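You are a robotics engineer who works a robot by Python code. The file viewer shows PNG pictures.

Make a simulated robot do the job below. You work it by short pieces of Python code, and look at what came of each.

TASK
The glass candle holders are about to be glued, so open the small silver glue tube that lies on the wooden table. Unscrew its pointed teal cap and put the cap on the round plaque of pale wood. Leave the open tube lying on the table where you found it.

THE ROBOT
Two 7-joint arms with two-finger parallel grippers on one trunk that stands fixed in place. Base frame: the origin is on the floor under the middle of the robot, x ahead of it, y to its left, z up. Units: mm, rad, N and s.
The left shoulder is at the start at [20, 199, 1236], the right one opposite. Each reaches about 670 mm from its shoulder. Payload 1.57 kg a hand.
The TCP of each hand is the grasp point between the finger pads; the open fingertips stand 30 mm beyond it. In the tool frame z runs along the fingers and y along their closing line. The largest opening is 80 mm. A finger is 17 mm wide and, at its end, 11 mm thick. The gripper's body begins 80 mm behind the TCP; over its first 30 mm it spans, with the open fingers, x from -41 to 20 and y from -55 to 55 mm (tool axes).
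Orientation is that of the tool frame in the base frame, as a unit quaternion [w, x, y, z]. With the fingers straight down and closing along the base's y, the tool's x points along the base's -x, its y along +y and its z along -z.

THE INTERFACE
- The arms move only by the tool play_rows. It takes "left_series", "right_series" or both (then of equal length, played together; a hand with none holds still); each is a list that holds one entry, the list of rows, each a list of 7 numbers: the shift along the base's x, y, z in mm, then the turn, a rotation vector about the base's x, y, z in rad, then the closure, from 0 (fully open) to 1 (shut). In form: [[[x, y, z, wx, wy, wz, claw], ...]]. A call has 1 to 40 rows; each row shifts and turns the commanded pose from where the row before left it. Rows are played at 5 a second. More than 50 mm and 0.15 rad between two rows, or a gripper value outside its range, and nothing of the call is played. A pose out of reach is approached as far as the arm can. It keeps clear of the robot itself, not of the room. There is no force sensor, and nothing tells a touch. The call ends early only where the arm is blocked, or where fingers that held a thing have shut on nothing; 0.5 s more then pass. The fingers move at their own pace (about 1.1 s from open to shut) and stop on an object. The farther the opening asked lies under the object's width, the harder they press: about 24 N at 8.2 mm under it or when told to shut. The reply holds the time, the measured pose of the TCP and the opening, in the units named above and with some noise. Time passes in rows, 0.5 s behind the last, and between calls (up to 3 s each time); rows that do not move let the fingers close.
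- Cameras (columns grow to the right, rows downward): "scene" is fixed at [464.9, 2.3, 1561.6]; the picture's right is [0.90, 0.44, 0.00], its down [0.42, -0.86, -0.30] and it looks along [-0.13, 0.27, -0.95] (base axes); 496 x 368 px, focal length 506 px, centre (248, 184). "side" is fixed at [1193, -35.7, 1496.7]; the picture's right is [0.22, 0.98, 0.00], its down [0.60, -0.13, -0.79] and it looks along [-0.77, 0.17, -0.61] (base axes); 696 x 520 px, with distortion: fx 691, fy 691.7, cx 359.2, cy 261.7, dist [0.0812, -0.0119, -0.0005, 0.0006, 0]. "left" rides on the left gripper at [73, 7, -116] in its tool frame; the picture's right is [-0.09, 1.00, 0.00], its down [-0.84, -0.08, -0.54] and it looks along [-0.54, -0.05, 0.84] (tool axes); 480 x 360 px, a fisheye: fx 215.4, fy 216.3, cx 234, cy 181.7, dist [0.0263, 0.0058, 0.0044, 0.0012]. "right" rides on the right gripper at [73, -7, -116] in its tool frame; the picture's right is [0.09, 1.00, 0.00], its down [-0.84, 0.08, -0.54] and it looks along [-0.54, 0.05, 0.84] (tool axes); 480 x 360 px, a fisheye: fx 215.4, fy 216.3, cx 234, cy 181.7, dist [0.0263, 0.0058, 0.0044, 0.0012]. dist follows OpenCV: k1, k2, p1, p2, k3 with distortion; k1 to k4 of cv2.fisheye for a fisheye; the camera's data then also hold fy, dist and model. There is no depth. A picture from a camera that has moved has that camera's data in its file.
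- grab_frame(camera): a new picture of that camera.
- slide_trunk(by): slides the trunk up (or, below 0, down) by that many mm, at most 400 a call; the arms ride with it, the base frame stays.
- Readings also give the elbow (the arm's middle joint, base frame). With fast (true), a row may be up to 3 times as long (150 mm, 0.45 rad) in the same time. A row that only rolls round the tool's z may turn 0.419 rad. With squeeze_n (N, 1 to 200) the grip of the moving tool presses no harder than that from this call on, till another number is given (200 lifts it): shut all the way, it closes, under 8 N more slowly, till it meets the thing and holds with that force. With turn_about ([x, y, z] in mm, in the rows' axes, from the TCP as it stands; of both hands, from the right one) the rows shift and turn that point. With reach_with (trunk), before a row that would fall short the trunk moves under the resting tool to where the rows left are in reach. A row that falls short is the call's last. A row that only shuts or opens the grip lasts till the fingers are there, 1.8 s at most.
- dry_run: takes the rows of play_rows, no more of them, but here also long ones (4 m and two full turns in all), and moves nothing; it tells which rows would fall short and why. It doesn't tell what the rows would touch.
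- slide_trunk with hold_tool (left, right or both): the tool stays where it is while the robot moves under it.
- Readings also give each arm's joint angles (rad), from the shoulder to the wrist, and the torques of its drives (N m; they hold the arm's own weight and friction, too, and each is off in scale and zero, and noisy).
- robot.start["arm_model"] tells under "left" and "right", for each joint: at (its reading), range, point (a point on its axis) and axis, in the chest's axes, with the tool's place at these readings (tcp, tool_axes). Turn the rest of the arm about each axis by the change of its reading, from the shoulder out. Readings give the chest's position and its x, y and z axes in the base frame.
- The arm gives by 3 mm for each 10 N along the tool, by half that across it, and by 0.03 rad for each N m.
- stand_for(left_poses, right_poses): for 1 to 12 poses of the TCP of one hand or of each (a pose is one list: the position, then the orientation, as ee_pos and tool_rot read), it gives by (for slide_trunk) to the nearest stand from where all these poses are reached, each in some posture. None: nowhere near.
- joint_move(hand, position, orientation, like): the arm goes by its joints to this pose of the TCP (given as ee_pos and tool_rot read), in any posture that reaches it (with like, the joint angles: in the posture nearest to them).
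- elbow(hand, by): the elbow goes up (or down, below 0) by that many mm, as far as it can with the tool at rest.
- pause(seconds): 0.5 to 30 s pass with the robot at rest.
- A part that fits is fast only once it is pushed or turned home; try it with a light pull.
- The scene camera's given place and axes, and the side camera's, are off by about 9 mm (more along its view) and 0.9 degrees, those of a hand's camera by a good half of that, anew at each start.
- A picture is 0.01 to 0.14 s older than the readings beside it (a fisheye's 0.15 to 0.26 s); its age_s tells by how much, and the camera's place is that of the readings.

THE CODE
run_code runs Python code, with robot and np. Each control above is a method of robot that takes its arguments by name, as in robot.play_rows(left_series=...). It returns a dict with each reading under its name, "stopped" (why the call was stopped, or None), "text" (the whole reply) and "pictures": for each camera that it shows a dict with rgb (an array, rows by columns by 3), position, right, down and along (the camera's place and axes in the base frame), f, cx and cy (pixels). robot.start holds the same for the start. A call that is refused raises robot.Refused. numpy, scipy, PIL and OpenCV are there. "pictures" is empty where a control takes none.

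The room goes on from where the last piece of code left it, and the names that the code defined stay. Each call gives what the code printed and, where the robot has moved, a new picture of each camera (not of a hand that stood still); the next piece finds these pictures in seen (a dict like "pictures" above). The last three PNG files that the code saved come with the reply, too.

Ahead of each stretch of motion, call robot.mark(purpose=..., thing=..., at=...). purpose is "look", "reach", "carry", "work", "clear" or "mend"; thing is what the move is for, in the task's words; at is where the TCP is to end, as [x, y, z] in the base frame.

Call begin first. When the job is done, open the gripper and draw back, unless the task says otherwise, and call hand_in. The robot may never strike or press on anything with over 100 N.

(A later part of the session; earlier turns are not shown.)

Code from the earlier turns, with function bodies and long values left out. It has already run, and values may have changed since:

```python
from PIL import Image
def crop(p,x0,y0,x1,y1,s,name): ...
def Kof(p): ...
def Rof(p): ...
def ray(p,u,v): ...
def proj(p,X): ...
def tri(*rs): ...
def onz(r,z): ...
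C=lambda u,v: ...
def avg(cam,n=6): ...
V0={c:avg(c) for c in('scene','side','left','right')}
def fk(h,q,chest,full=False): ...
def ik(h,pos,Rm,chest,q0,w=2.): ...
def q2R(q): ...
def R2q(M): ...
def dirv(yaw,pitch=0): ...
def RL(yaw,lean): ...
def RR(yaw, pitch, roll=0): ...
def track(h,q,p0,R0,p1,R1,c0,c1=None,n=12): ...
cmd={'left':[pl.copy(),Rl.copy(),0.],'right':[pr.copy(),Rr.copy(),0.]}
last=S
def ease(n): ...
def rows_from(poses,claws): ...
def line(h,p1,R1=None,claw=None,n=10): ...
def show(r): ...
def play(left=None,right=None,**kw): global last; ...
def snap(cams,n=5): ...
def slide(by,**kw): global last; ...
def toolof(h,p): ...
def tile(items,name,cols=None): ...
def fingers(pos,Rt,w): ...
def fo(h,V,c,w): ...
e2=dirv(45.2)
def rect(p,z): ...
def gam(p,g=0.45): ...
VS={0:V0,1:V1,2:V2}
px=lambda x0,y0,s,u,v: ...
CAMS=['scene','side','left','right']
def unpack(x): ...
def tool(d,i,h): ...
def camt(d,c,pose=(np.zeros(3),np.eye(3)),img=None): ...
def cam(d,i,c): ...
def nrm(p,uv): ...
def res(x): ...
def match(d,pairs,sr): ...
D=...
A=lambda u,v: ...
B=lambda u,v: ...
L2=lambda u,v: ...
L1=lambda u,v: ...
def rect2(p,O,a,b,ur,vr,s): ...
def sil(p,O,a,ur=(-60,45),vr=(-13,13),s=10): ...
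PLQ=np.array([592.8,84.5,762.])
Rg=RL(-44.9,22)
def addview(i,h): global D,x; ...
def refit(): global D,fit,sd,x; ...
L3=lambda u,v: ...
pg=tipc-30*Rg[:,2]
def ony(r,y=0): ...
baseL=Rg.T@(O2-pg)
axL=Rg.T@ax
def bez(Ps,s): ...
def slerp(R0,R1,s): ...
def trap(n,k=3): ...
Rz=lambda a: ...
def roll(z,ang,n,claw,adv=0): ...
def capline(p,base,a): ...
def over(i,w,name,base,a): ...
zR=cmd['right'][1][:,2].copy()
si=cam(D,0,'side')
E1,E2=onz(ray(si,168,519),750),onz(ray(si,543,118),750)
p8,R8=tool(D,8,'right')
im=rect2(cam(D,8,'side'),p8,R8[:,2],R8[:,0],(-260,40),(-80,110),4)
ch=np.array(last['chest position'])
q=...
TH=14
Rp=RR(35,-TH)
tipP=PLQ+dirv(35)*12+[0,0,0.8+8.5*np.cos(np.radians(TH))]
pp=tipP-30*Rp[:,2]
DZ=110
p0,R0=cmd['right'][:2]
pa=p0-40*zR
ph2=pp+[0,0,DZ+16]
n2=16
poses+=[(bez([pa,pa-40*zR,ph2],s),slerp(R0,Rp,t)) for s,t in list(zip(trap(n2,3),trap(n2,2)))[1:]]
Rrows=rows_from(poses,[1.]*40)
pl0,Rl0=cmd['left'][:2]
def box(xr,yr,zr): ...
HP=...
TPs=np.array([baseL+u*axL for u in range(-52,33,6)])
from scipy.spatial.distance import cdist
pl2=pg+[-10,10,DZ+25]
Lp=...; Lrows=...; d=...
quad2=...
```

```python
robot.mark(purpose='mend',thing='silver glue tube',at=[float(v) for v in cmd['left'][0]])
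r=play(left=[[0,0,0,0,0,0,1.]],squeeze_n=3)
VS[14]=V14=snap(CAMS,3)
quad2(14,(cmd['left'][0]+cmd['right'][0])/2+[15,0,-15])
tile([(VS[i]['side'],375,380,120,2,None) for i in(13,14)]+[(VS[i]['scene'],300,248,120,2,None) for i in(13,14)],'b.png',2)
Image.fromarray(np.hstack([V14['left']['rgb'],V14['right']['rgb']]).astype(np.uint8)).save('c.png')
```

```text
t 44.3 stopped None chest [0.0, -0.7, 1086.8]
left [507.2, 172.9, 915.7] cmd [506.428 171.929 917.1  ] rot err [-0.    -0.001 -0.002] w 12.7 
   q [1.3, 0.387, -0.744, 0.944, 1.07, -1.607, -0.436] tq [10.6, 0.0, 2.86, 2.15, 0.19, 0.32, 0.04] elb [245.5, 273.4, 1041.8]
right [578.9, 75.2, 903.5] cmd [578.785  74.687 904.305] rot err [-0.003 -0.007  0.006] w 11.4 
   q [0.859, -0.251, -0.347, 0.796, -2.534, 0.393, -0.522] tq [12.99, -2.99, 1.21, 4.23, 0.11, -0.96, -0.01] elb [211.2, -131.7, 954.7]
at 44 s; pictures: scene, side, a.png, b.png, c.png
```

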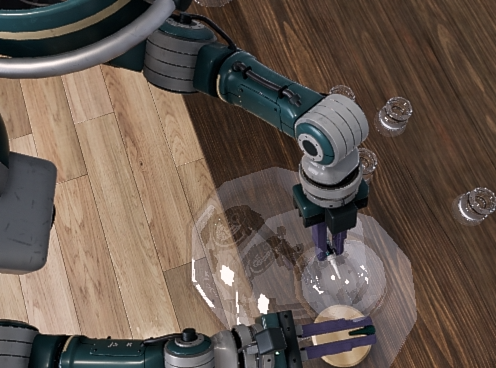

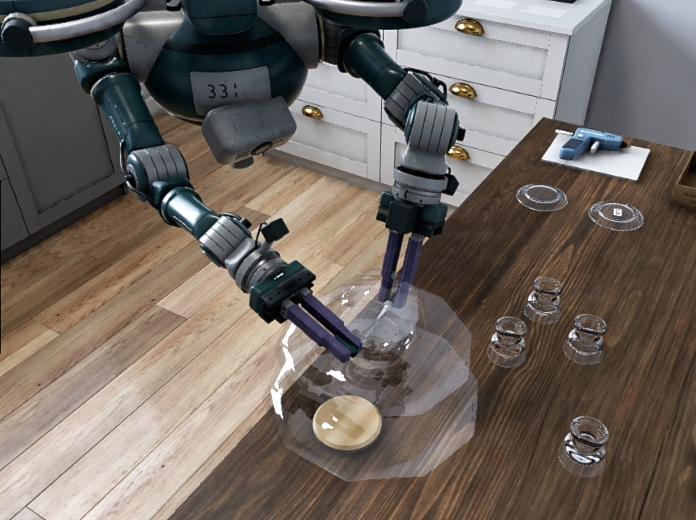

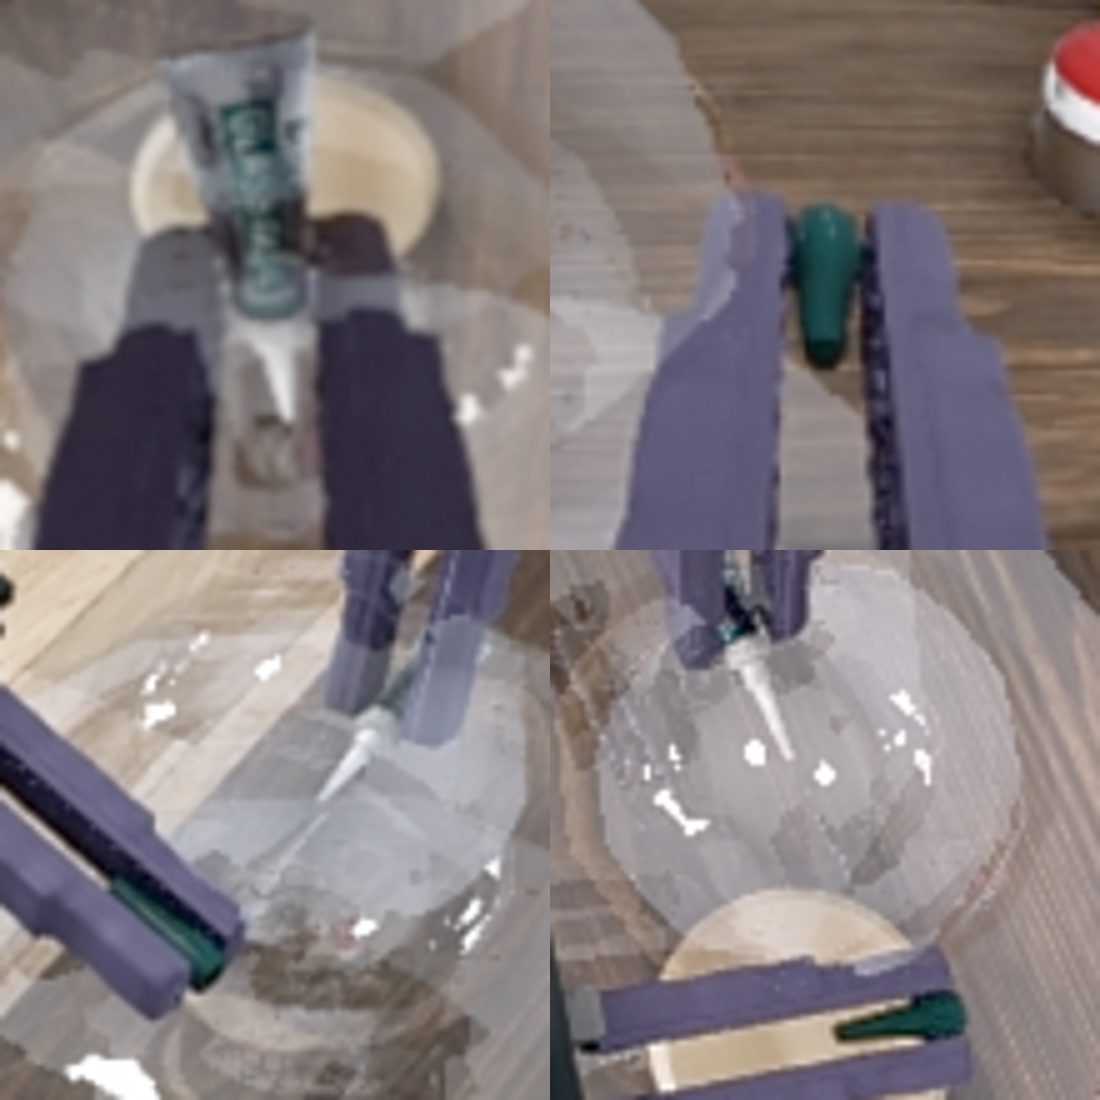

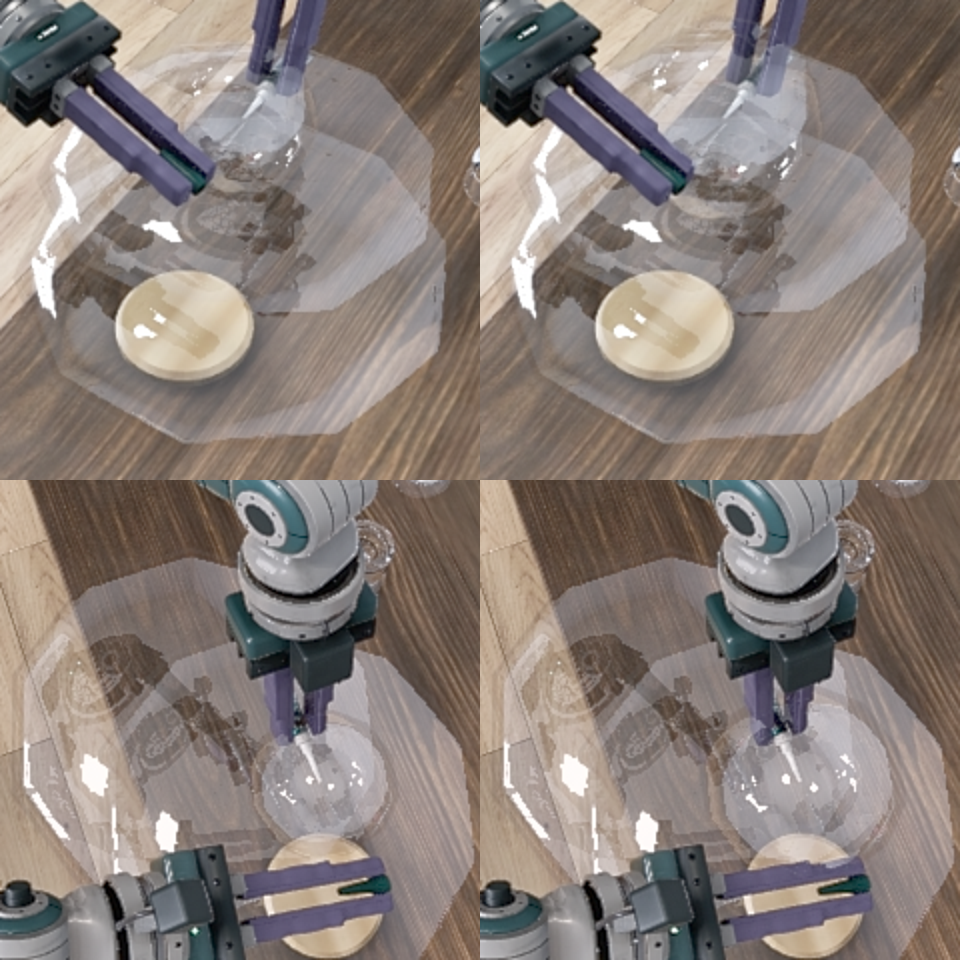

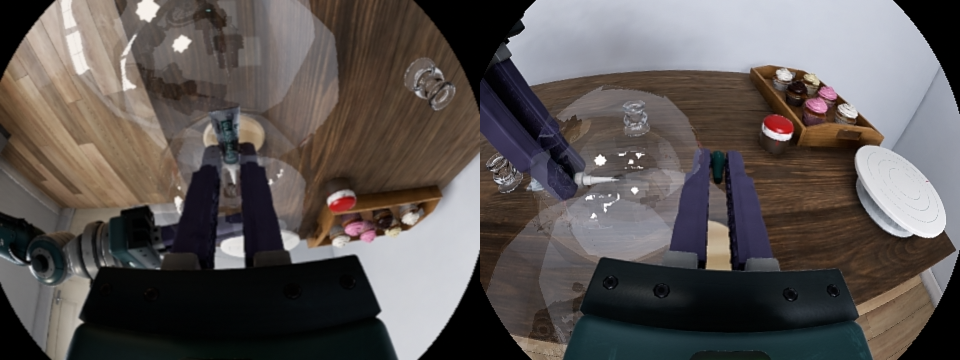

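```python
robot.mark(purpose='carry',thing='silver glue tube',at=[float(v) for v in pg])
dv=pg+[-4,4,17]-cmd['left'][0]
r=play(left=[list(map(float,np.r_[dv*s,0,0,0,1.])) for s in(.2,.34,.31,.15)],squeeze_n=2)
VS[15]=V15=snap(CAMS,3)
quad2(15,cmd['left'][0]+[30,-30,-25])
tile([(VS[i]['side'],375,380,120,2,None) for i in(14,15)]+[(VS[i]['scene'],300,248,120,2,None) for i in(14,15)],'b.png',2)
```

```text
t 45.6 stopped None chest [0.0, -0.7, 1086.8]
left [513.5, 167.4, 797.8] cmd [512.428 165.929 799.1  ] rot err [-0.    -0.001 -0.002] w 12.8 
   q [1.107, 0.307, -0.764, 0.738, 1.009, -1.302, -0.586] tq [10.01, 0.95, 2.16, 2.81, 0.14, 0.26, 0.07] elb [237.5, 254.0, 1001.5]
right [578.9, 75.2, 903.6] cmd [578.785  74.687 904.305] rot err [-0.002 -0.007  0.005] w 11.4 
   q [0.859, -0.251, -0.347, 0.796, -2.534, 0.393, -0.52] tq [13.13, -2.65, 0.89, 4.34, 0.17, -1.0, -0.06] elb [211.2, -131.7, 954.7]
at 46 s; pictures: scene, left, side, a.png, b.png
```

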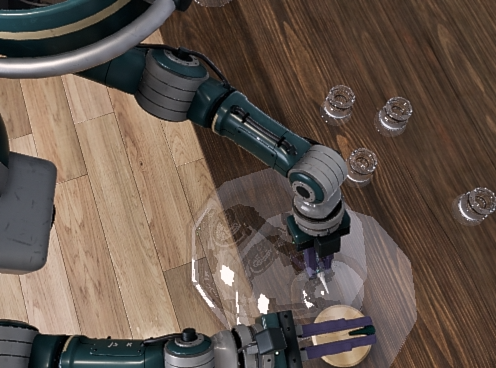

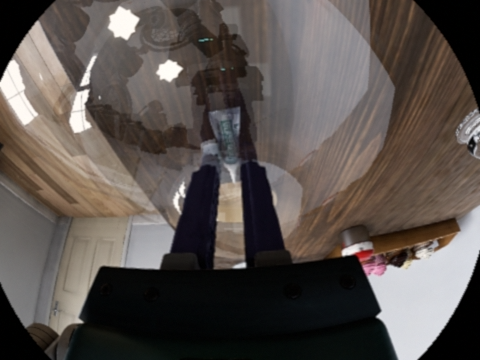

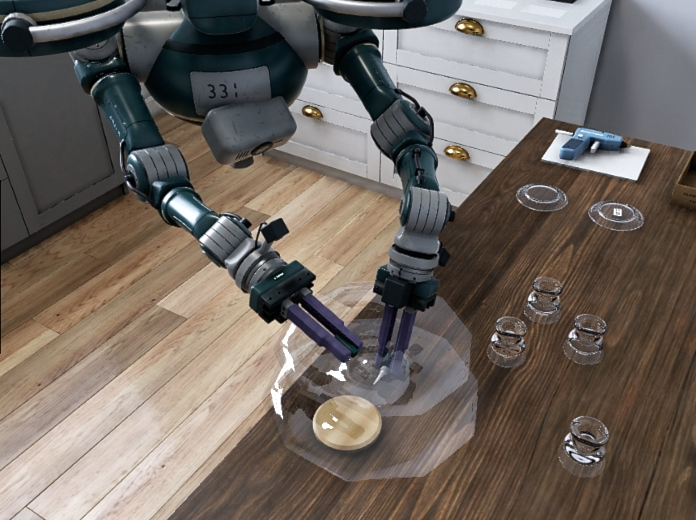

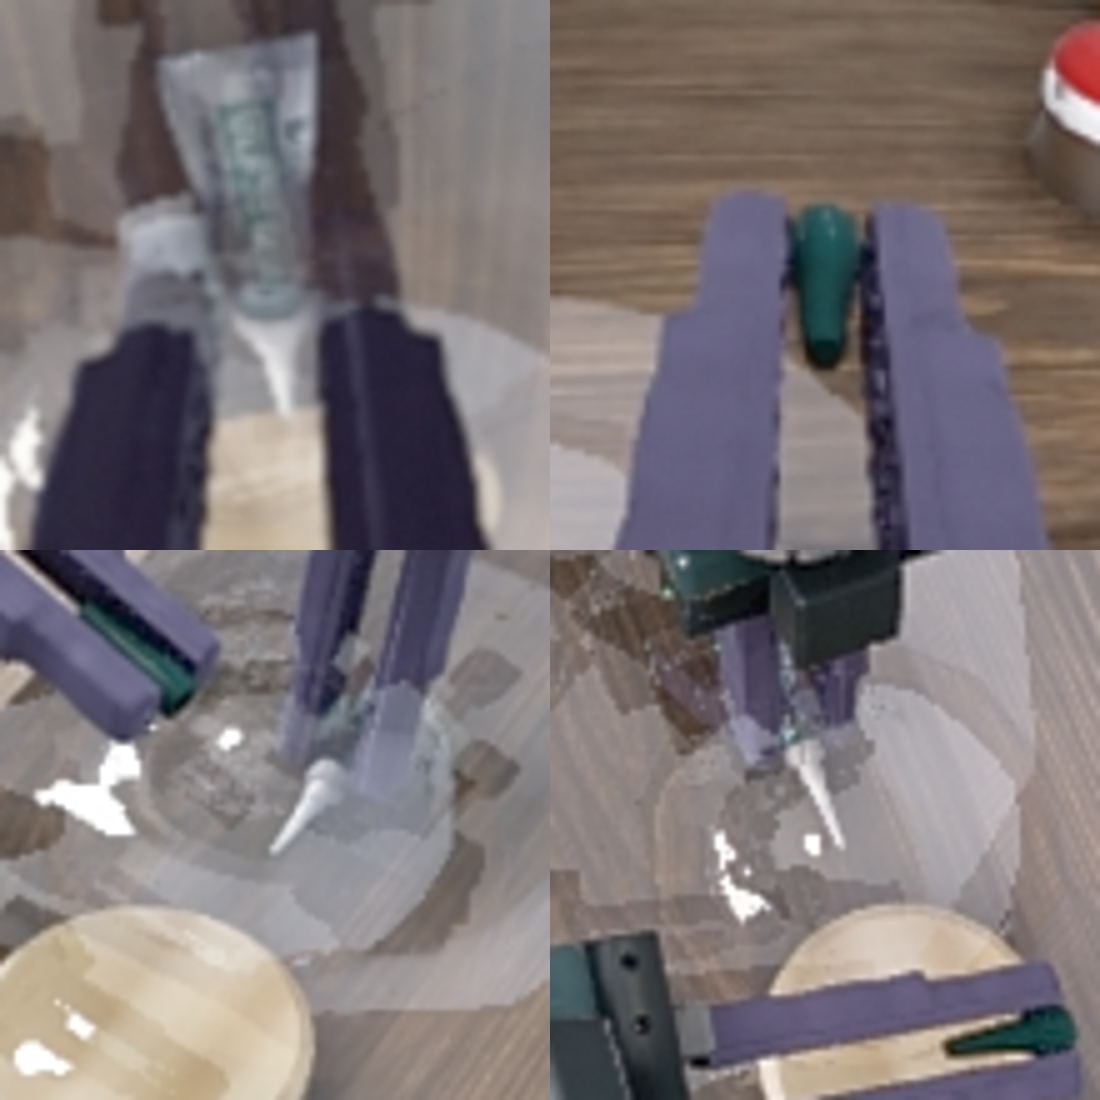

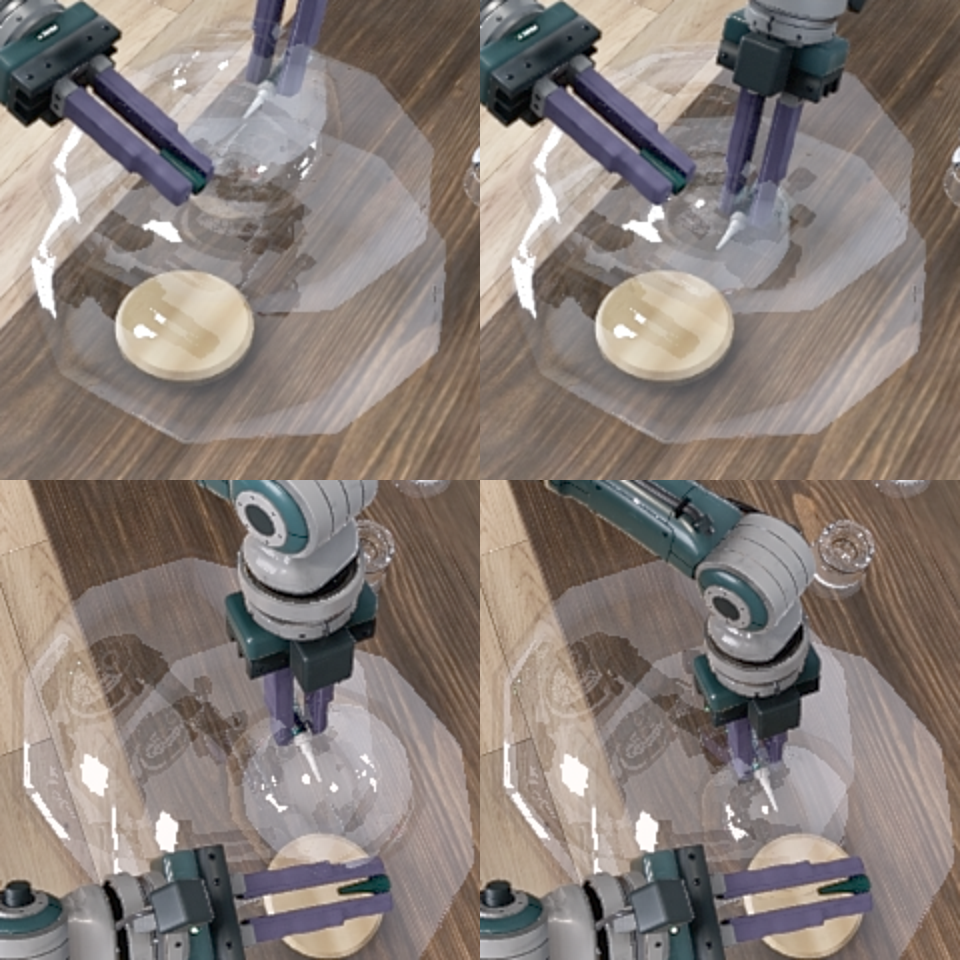

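```python
ims=[np.clip(128+4*(V15[c]['rgb']-V14[c]['rgb']),0,255).astype(np.uint8)[y:y+240,x_:x_+240] for c,x_,y in(('side',255,260),('scene',180,128))]
Image.fromarray(np.hstack(ims)).resize((960,480)).save('a.png')
out=[]
for i in(13,14,15):
    p_,R_=tool(D,i,'left'); N=p_+R_@(baseL+28*axL); row=[]
    for c in('scene','side'):
        p=cam(D,i,c); v=N-p['position']; v/=np.linalg.norm(v); a=np.cross(p['down'],v); a/=np.linalg.norm(a)
        row.append(rect2(p,N,a,np.cross(v,a),(-70,70),(-70,70),3))
    out.append(np.vstack(row))
Image.fromarray(np.hstack(out)).save('b.png')
```

```text
at 46 s; pictures: a.png, b.png
```

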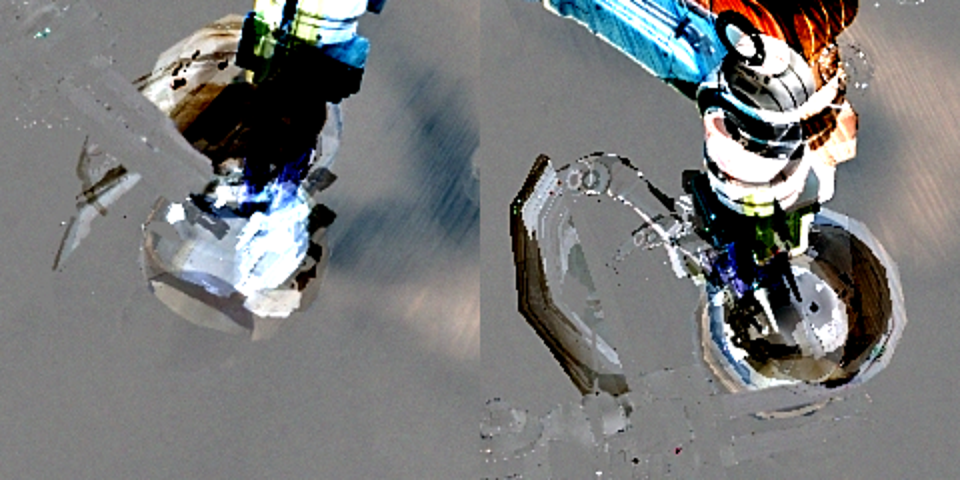

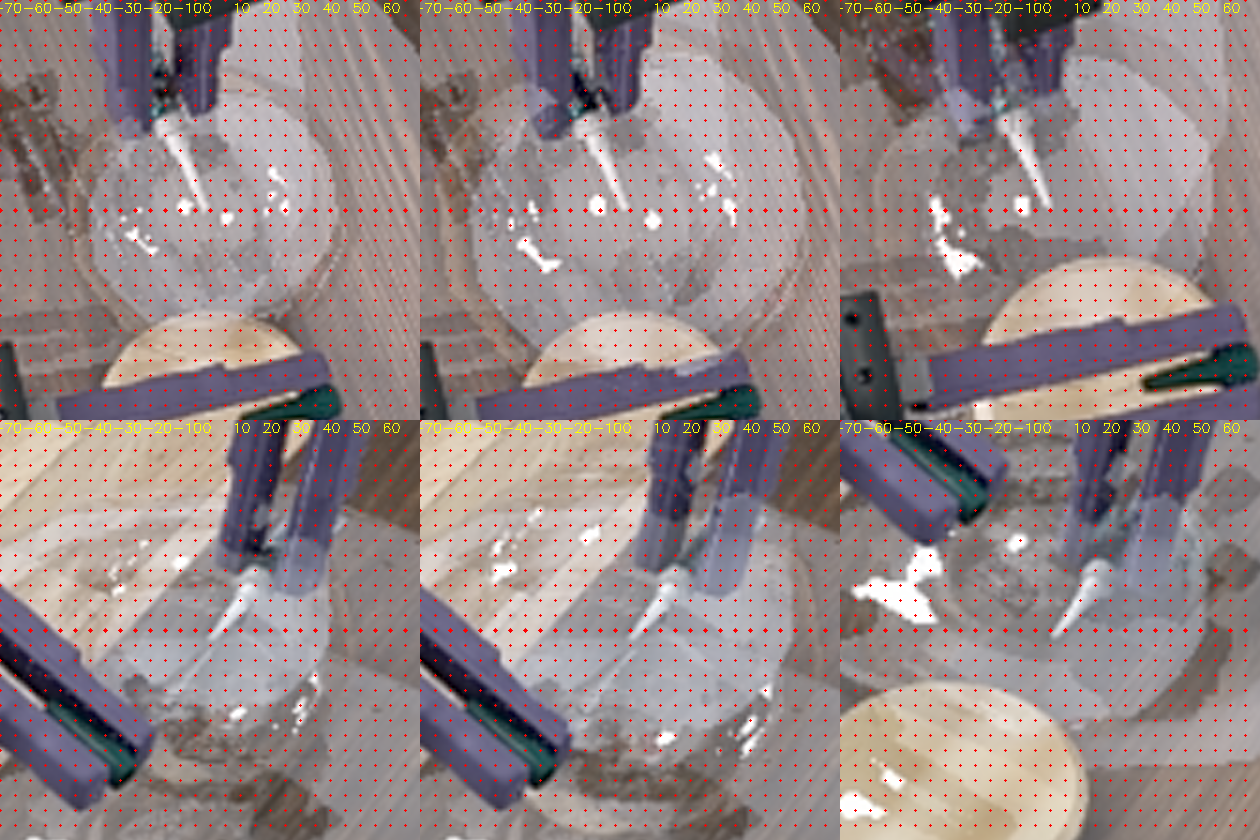

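```python
robot.mark(purpose='carry',thing='pointed teal cap',at=[float(v) for v in pp])
r=slide(-110,hold_tool='left')
VS[16]=V16=snap(CAMS,4)
quad2(16,np.array([575,105,775.]))
print(toolof('left',V16['left'])[0],toolof('right',V16['right'])[0])
```

```text
t 48.0 stopped None chest [-0.2, -1.7, 977.3]
left [512.8, 168.8, 799.7] cmd [512.428 165.929 799.1  ] rot err [-0.    -0.001 -0.002] w 12.8 
   q [1.314, 0.368, -0.789, 0.883, 1.091, -1.559, -0.454] tq [10.07, 0.24, 2.62, 2.33, 0.2, 0.4, 0.04] elb [246.1, 268.6, 936.5]
right [579.8, 74.8, 794.1] cmd [578.785  74.687 794.805] rot err [-0.003 -0.007  0.004] w 11.4 
   q [0.855, -0.257, -0.332, 0.794, -2.532, 0.396, -0.541] tq [13.08, -2.96, 0.8, 3.94, 0.14, -1.03, -0.04] elb [213.4, -129.4, 846.4]
[512.45  168.338 798.574] [579.368  75.777 793.612]
at 48 s; pictures: scene, right, side, a.png
```

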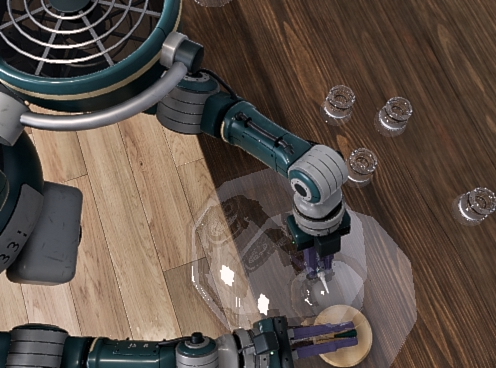

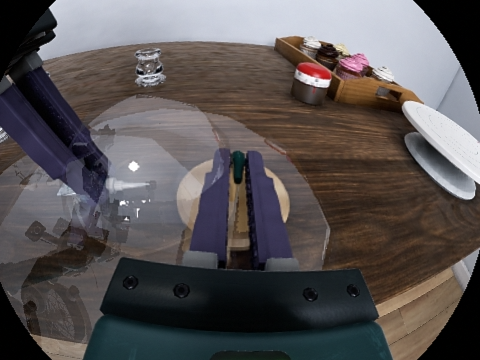

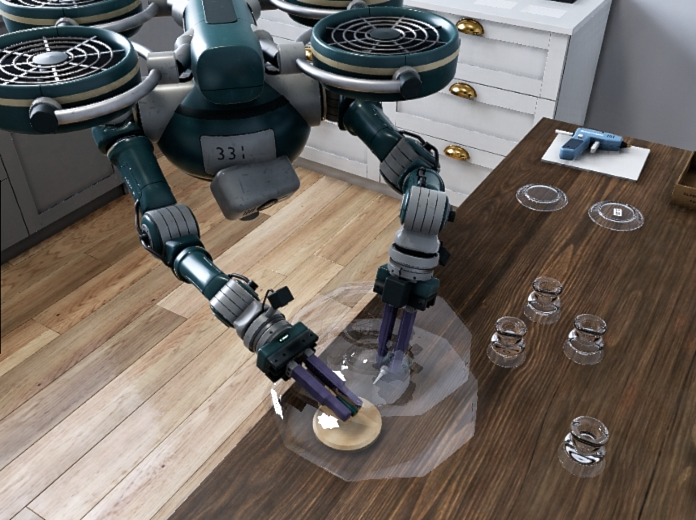

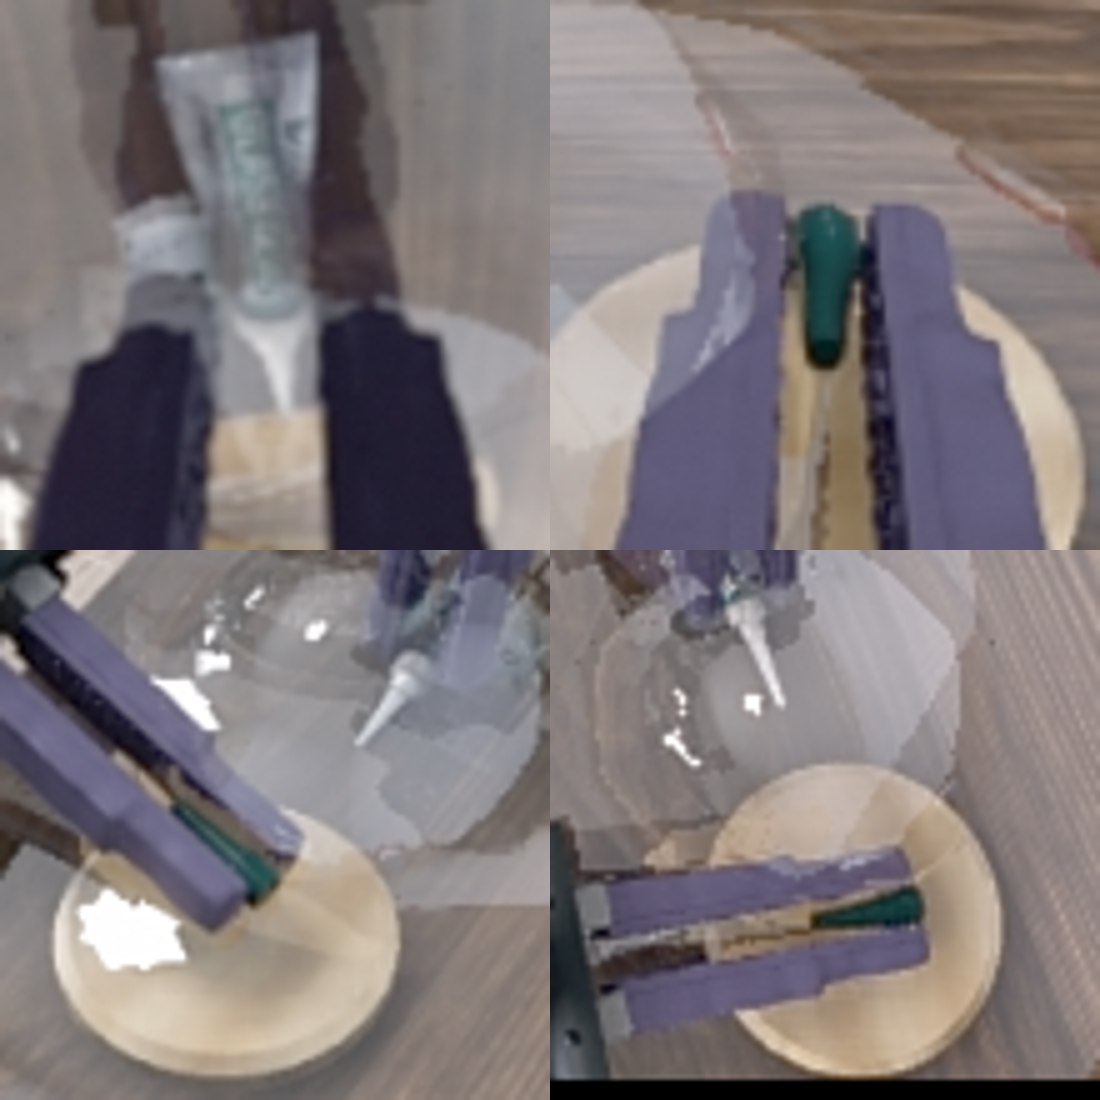

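```python
rows=line('right',cmd['right'][0]+[0,0,-15.7],None,None,4)
d=robot.dry_run(right_series=[rows]); print(d['text'])
if 'every row' in d['text']:
    r=play(right=rows+[[0,0,0,0,0,0,.79]]*3)
    VS[17]=V17=snap(CAMS,4); quad2(17,np.array([575,105,775.]))
    print(toolof('left',V17['left'])[0],toolof('right',V17['right'])[0])
```

```text
every row is in reach
t 49.6 stopped None chest [0.5, 0.2, 976.1]
left [513.0, 168.8, 799.5] cmd [512.428 165.929 799.1  ] rot err [-0.    -0.001 -0.002] w 12.8 
   q [1.316, 0.368, -0.787, 0.881, 1.091, -1.562, -0.454] tq [10.57, 0.35, 2.7, 2.21, 0.2, 0.32, 0.06] elb [249.2, 266.6, 935.7]
right [580.7, 76.0, 777.8] cmd [578.785  74.687 779.105] rot err [-0.005 -0.     0.007] w 17.1 
   q [0.881, -0.22, -0.452, 0.719, -2.429, 0.316, -0.52] tq [11.26, -2.61, 1.08, 3.6, 0.05, -0.45, -0.04] elb [209.1, -138.5, 847.5]
[512.683 168.347 798.494] [580.089  75.128 778.555]
at 50 s; pictures: scene, right, side, a.png
```

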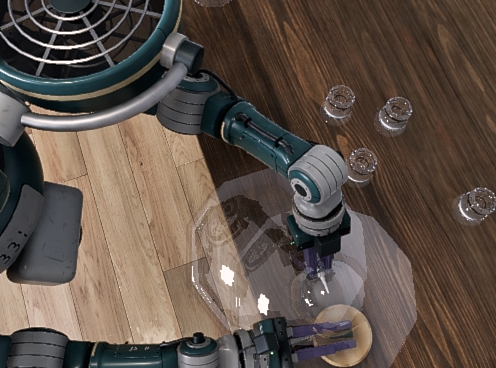

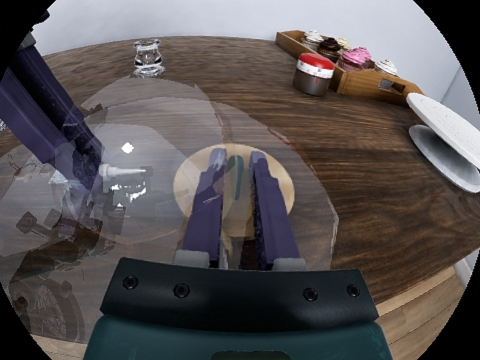

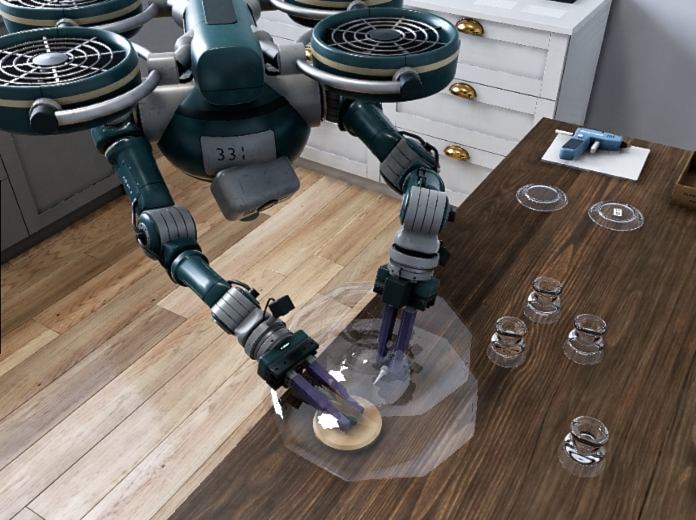

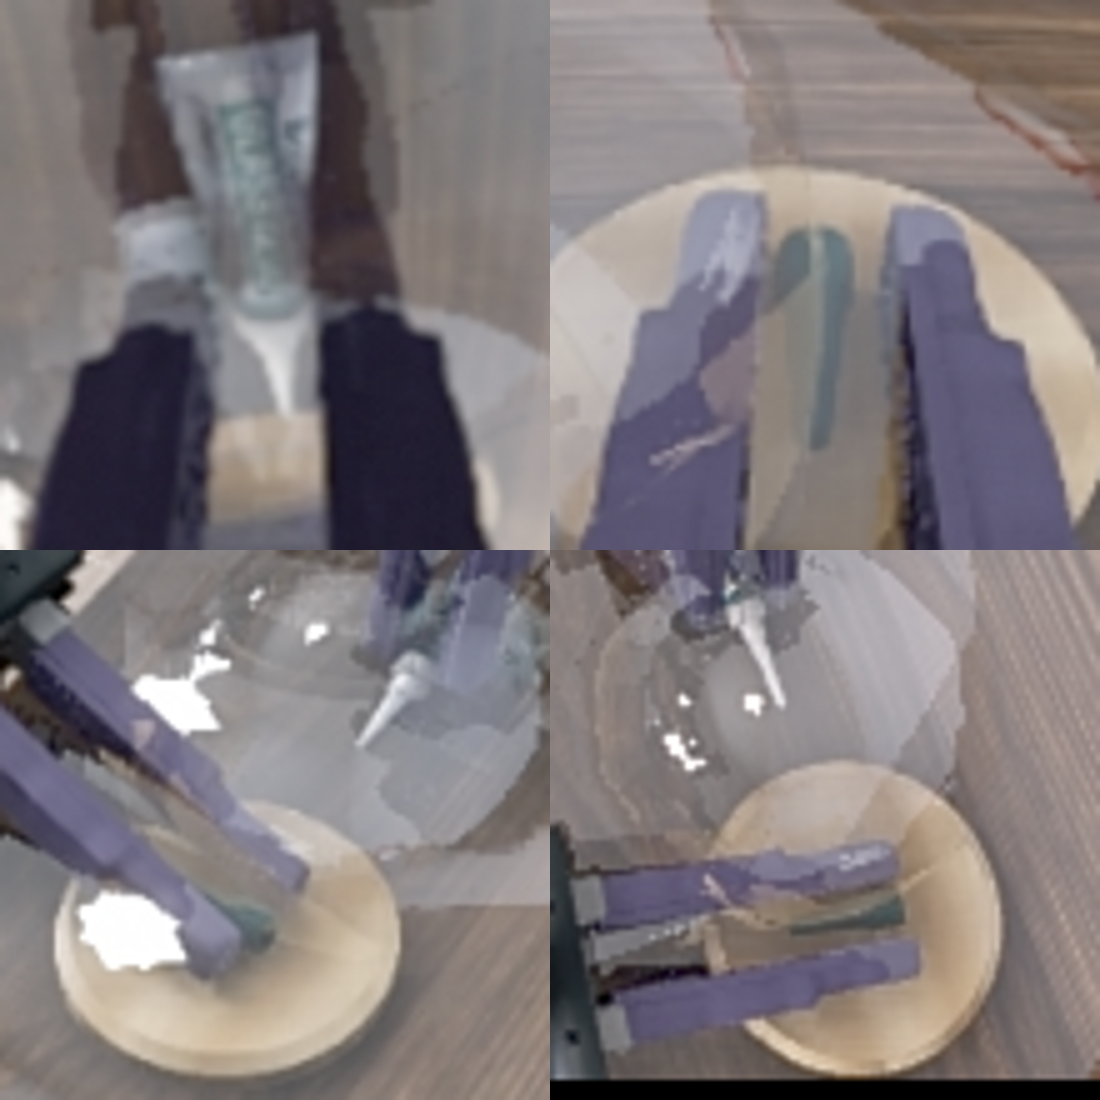

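```python
robot.mark(purpose='carry',thing='silver glue tube',at=[float(v) for v in pg])
cmd['left'][0]=np.array([512.7,168.5,799.0])
r=play(left=line('left',pg+[0,0,0.8],None,None,4)+[[0,0,0,0,0,0,.68]])
VS[18]=V18=snap(CAMS,4); quad2(18,np.array([575,105,775.]))
print(toolof('left',V18['left'])[0],toolof('right',V18['right'])[0])
```

```text
t 51.1 stopped None chest [0.6, 0.3, 976.1]
left [517.3, 161.7, 781.7] cmd [516.428 161.929 782.9  ] rot err [ 0.     0.    -0.002] w 25.4 
   q [1.295, 0.337, -0.798, 0.843, 1.073, -1.515, -0.466] tq [10.56, 0.63, 2.53, 2.51, 0.21, 0.29, 0.06] elb [248.4, 259.7, 927.6]
right [580.7, 76.1, 777.7] cmd [578.785  74.687 779.105] rot err [-0.005 -0.     0.007] w 17.1 
   q [0.881, -0.22, -0.452, 0.721, -2.429, 0.316, -0.52] tq [11.64, -2.2, 1.05, 3.02, 0.01, -0.29, -0.04] elb [209.1, -138.5, 847.5]
[516.773 160.288 781.221] [580.013  75.17  778.496]
at 51 s; pictures: scene, left, side, a.png
```

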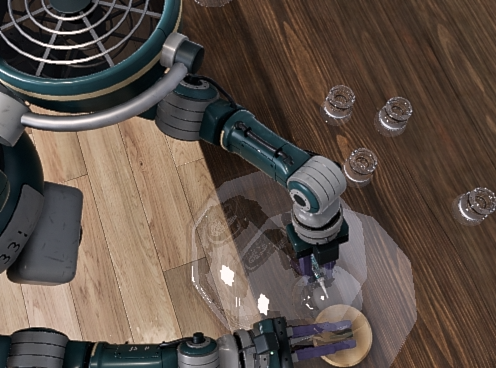

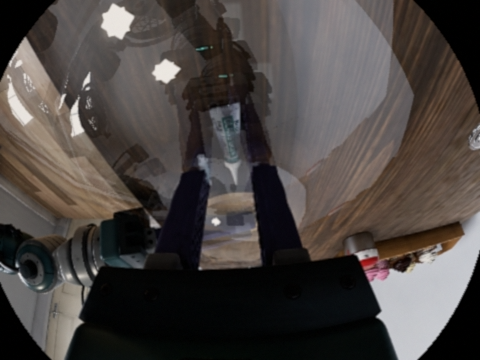

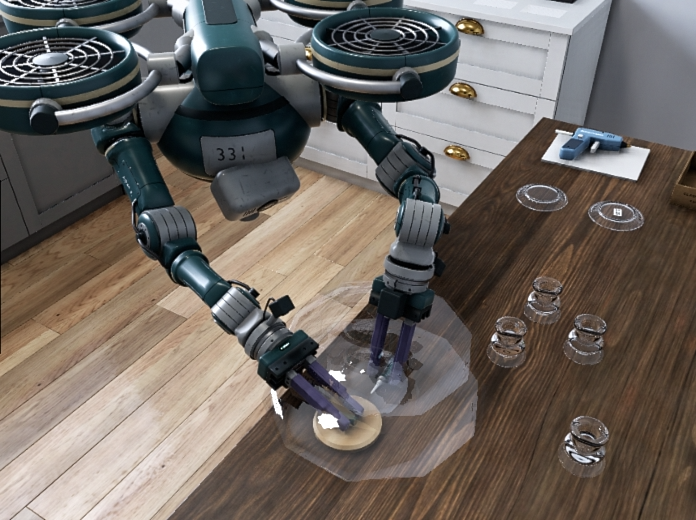

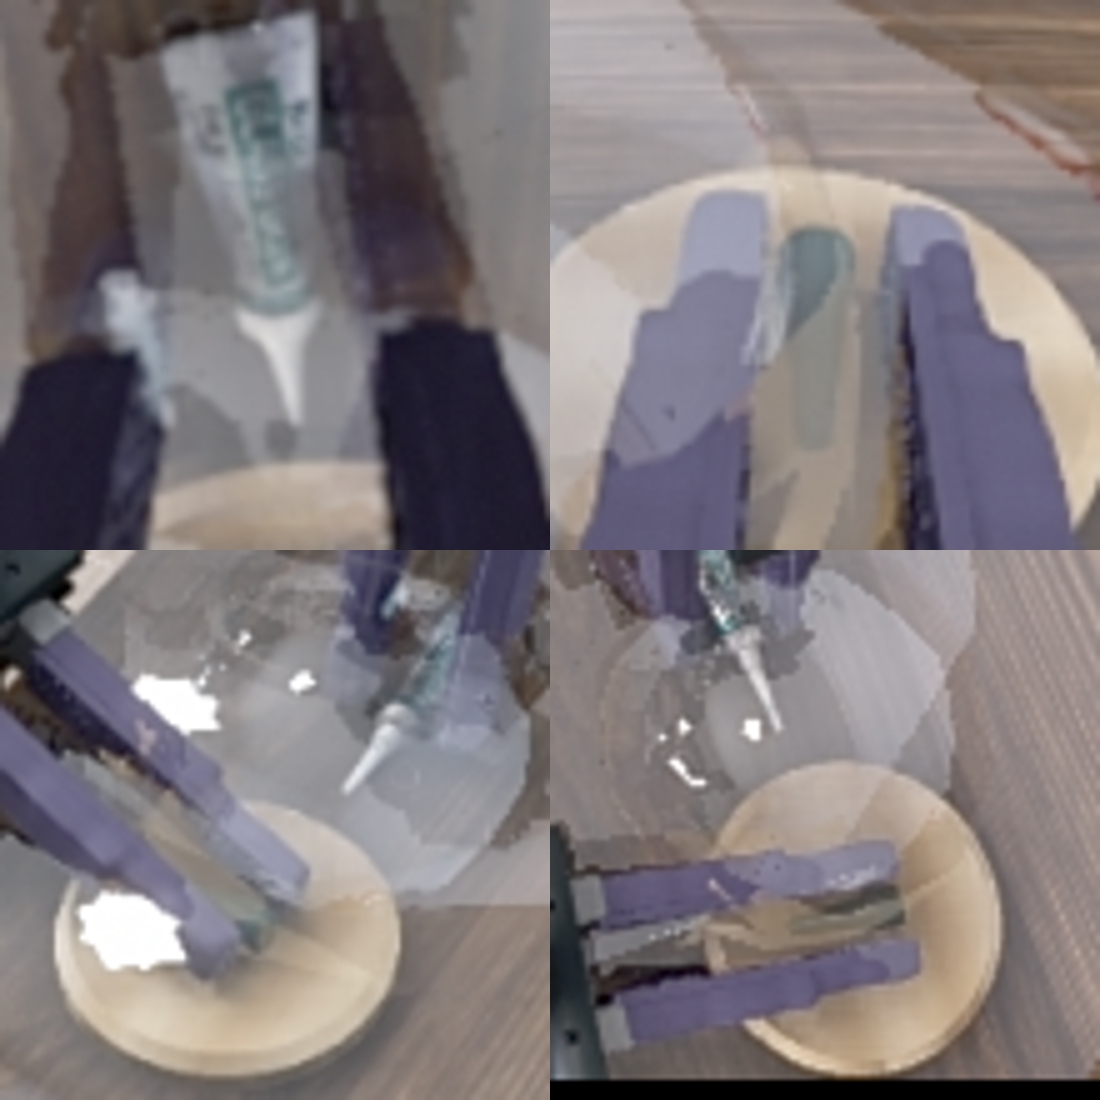

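```python
pl0,Rl0=cmd['left'][:2]; p0,R0=cmd['right'][:2]; n=10
eL=pl0+[-65,55,95]; eR=p0-dirv(35)*105+[0,-25,90]
Lrows=rows_from([(bez([pl0,pl0-60*Rl0[:,2],eL],s),Rl0) for s in ease(n)],[.55,.55,.55]+[0.]*7)
Rrows=rows_from([(bez([p0,p0+[0,0,65]-dirv(35)*10,eR],s),R0) for s in ease(n)],[.65,.65,.65]+[0.]*7)
d=robot.dry_run(left_series=[Lrows],right_series=[Rrows]); print(d['text'])
if 'every row' in d['text']:
    robot.mark(purpose='clear',thing='silver glue tube and its teal cap',at=[float(v) for v in eL])
    r=play(left=Lrows,right=Rrows)
    VS[19]=V19=snap(CAMS,4)
    tile([(V[c],*xy,66,4,None) for V in(V0,V19) for c,xy in(('side',(362,400)),('scene',(332,302)))],'a.png',2)
```

```text
every row is in reach
t 53.6 stopped None chest [-0.7, -0.5, 976.3]
left [452.3, 215.0, 877.9] cmd [451.428 216.929 877.9  ] rot err [ 0.001 -0.004 -0.002] w 79.6 
   q [1.353, 0.661, -0.733, 1.33, 1.292, -1.817, -0.271] tq [8.94, 1.11, 3.07, 1.5, 0.2, 0.4, 0.04] elb [220.7, 328.4, 953.8]
right [495.1, -9.8, 867.4] cmd [492.774 -10.539 869.105] rot err [-0.006 -0.001  0.004] w 79.9 
   q [0.534, -0.003, -0.293, 1.827, -2.693, 1.028, -0.19] tq [10.23, -1.85, 1.33, 3.38, 0.16, -1.18, -0.03] elb [161.4, -191.4, 782.3]
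at 54 s; pictures: scene, right, left, side, a.png
```

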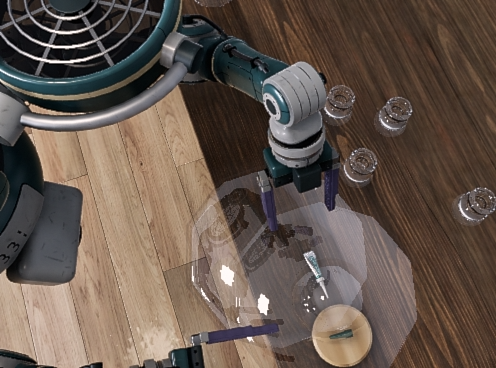

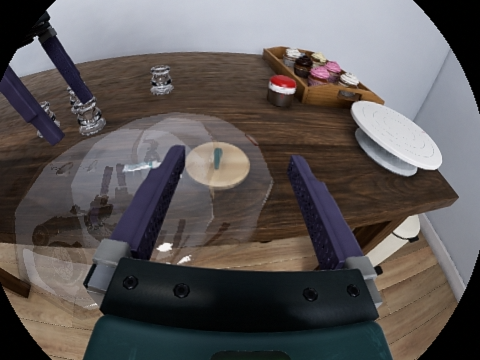

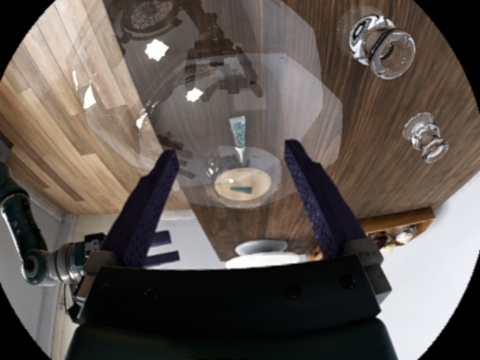

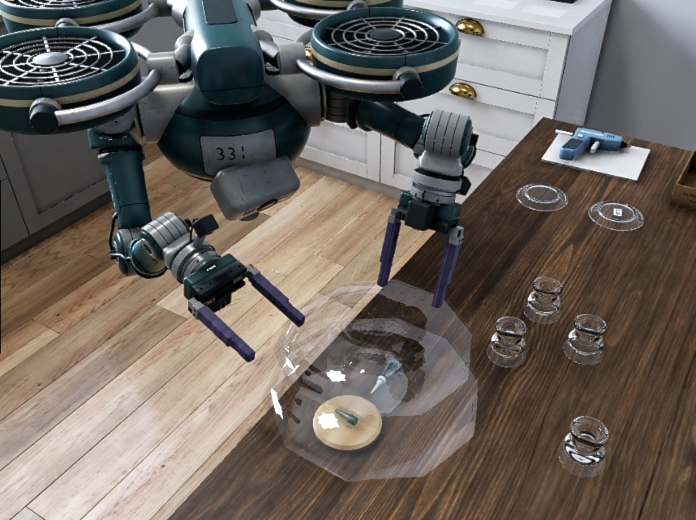

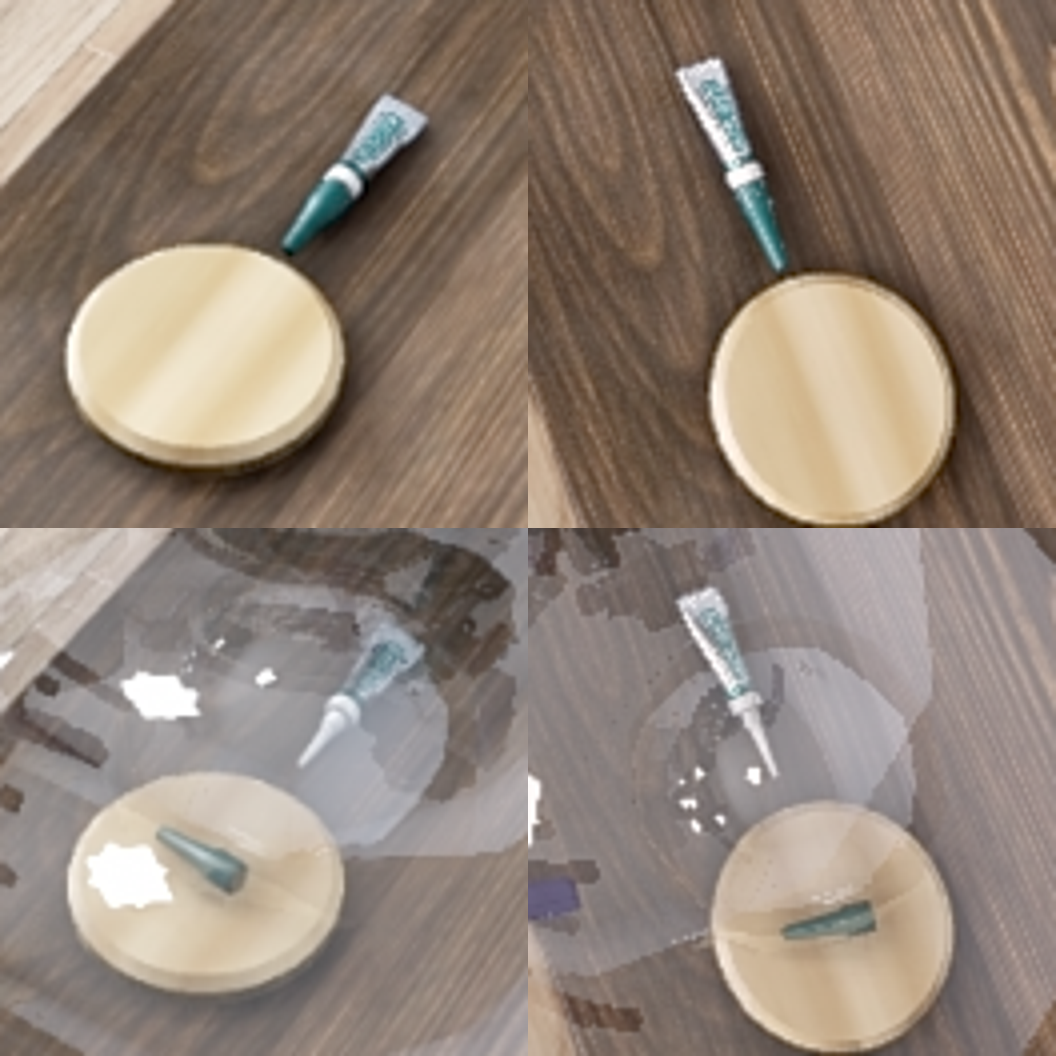

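Request:
hand_in()

```text
Handed in.
```

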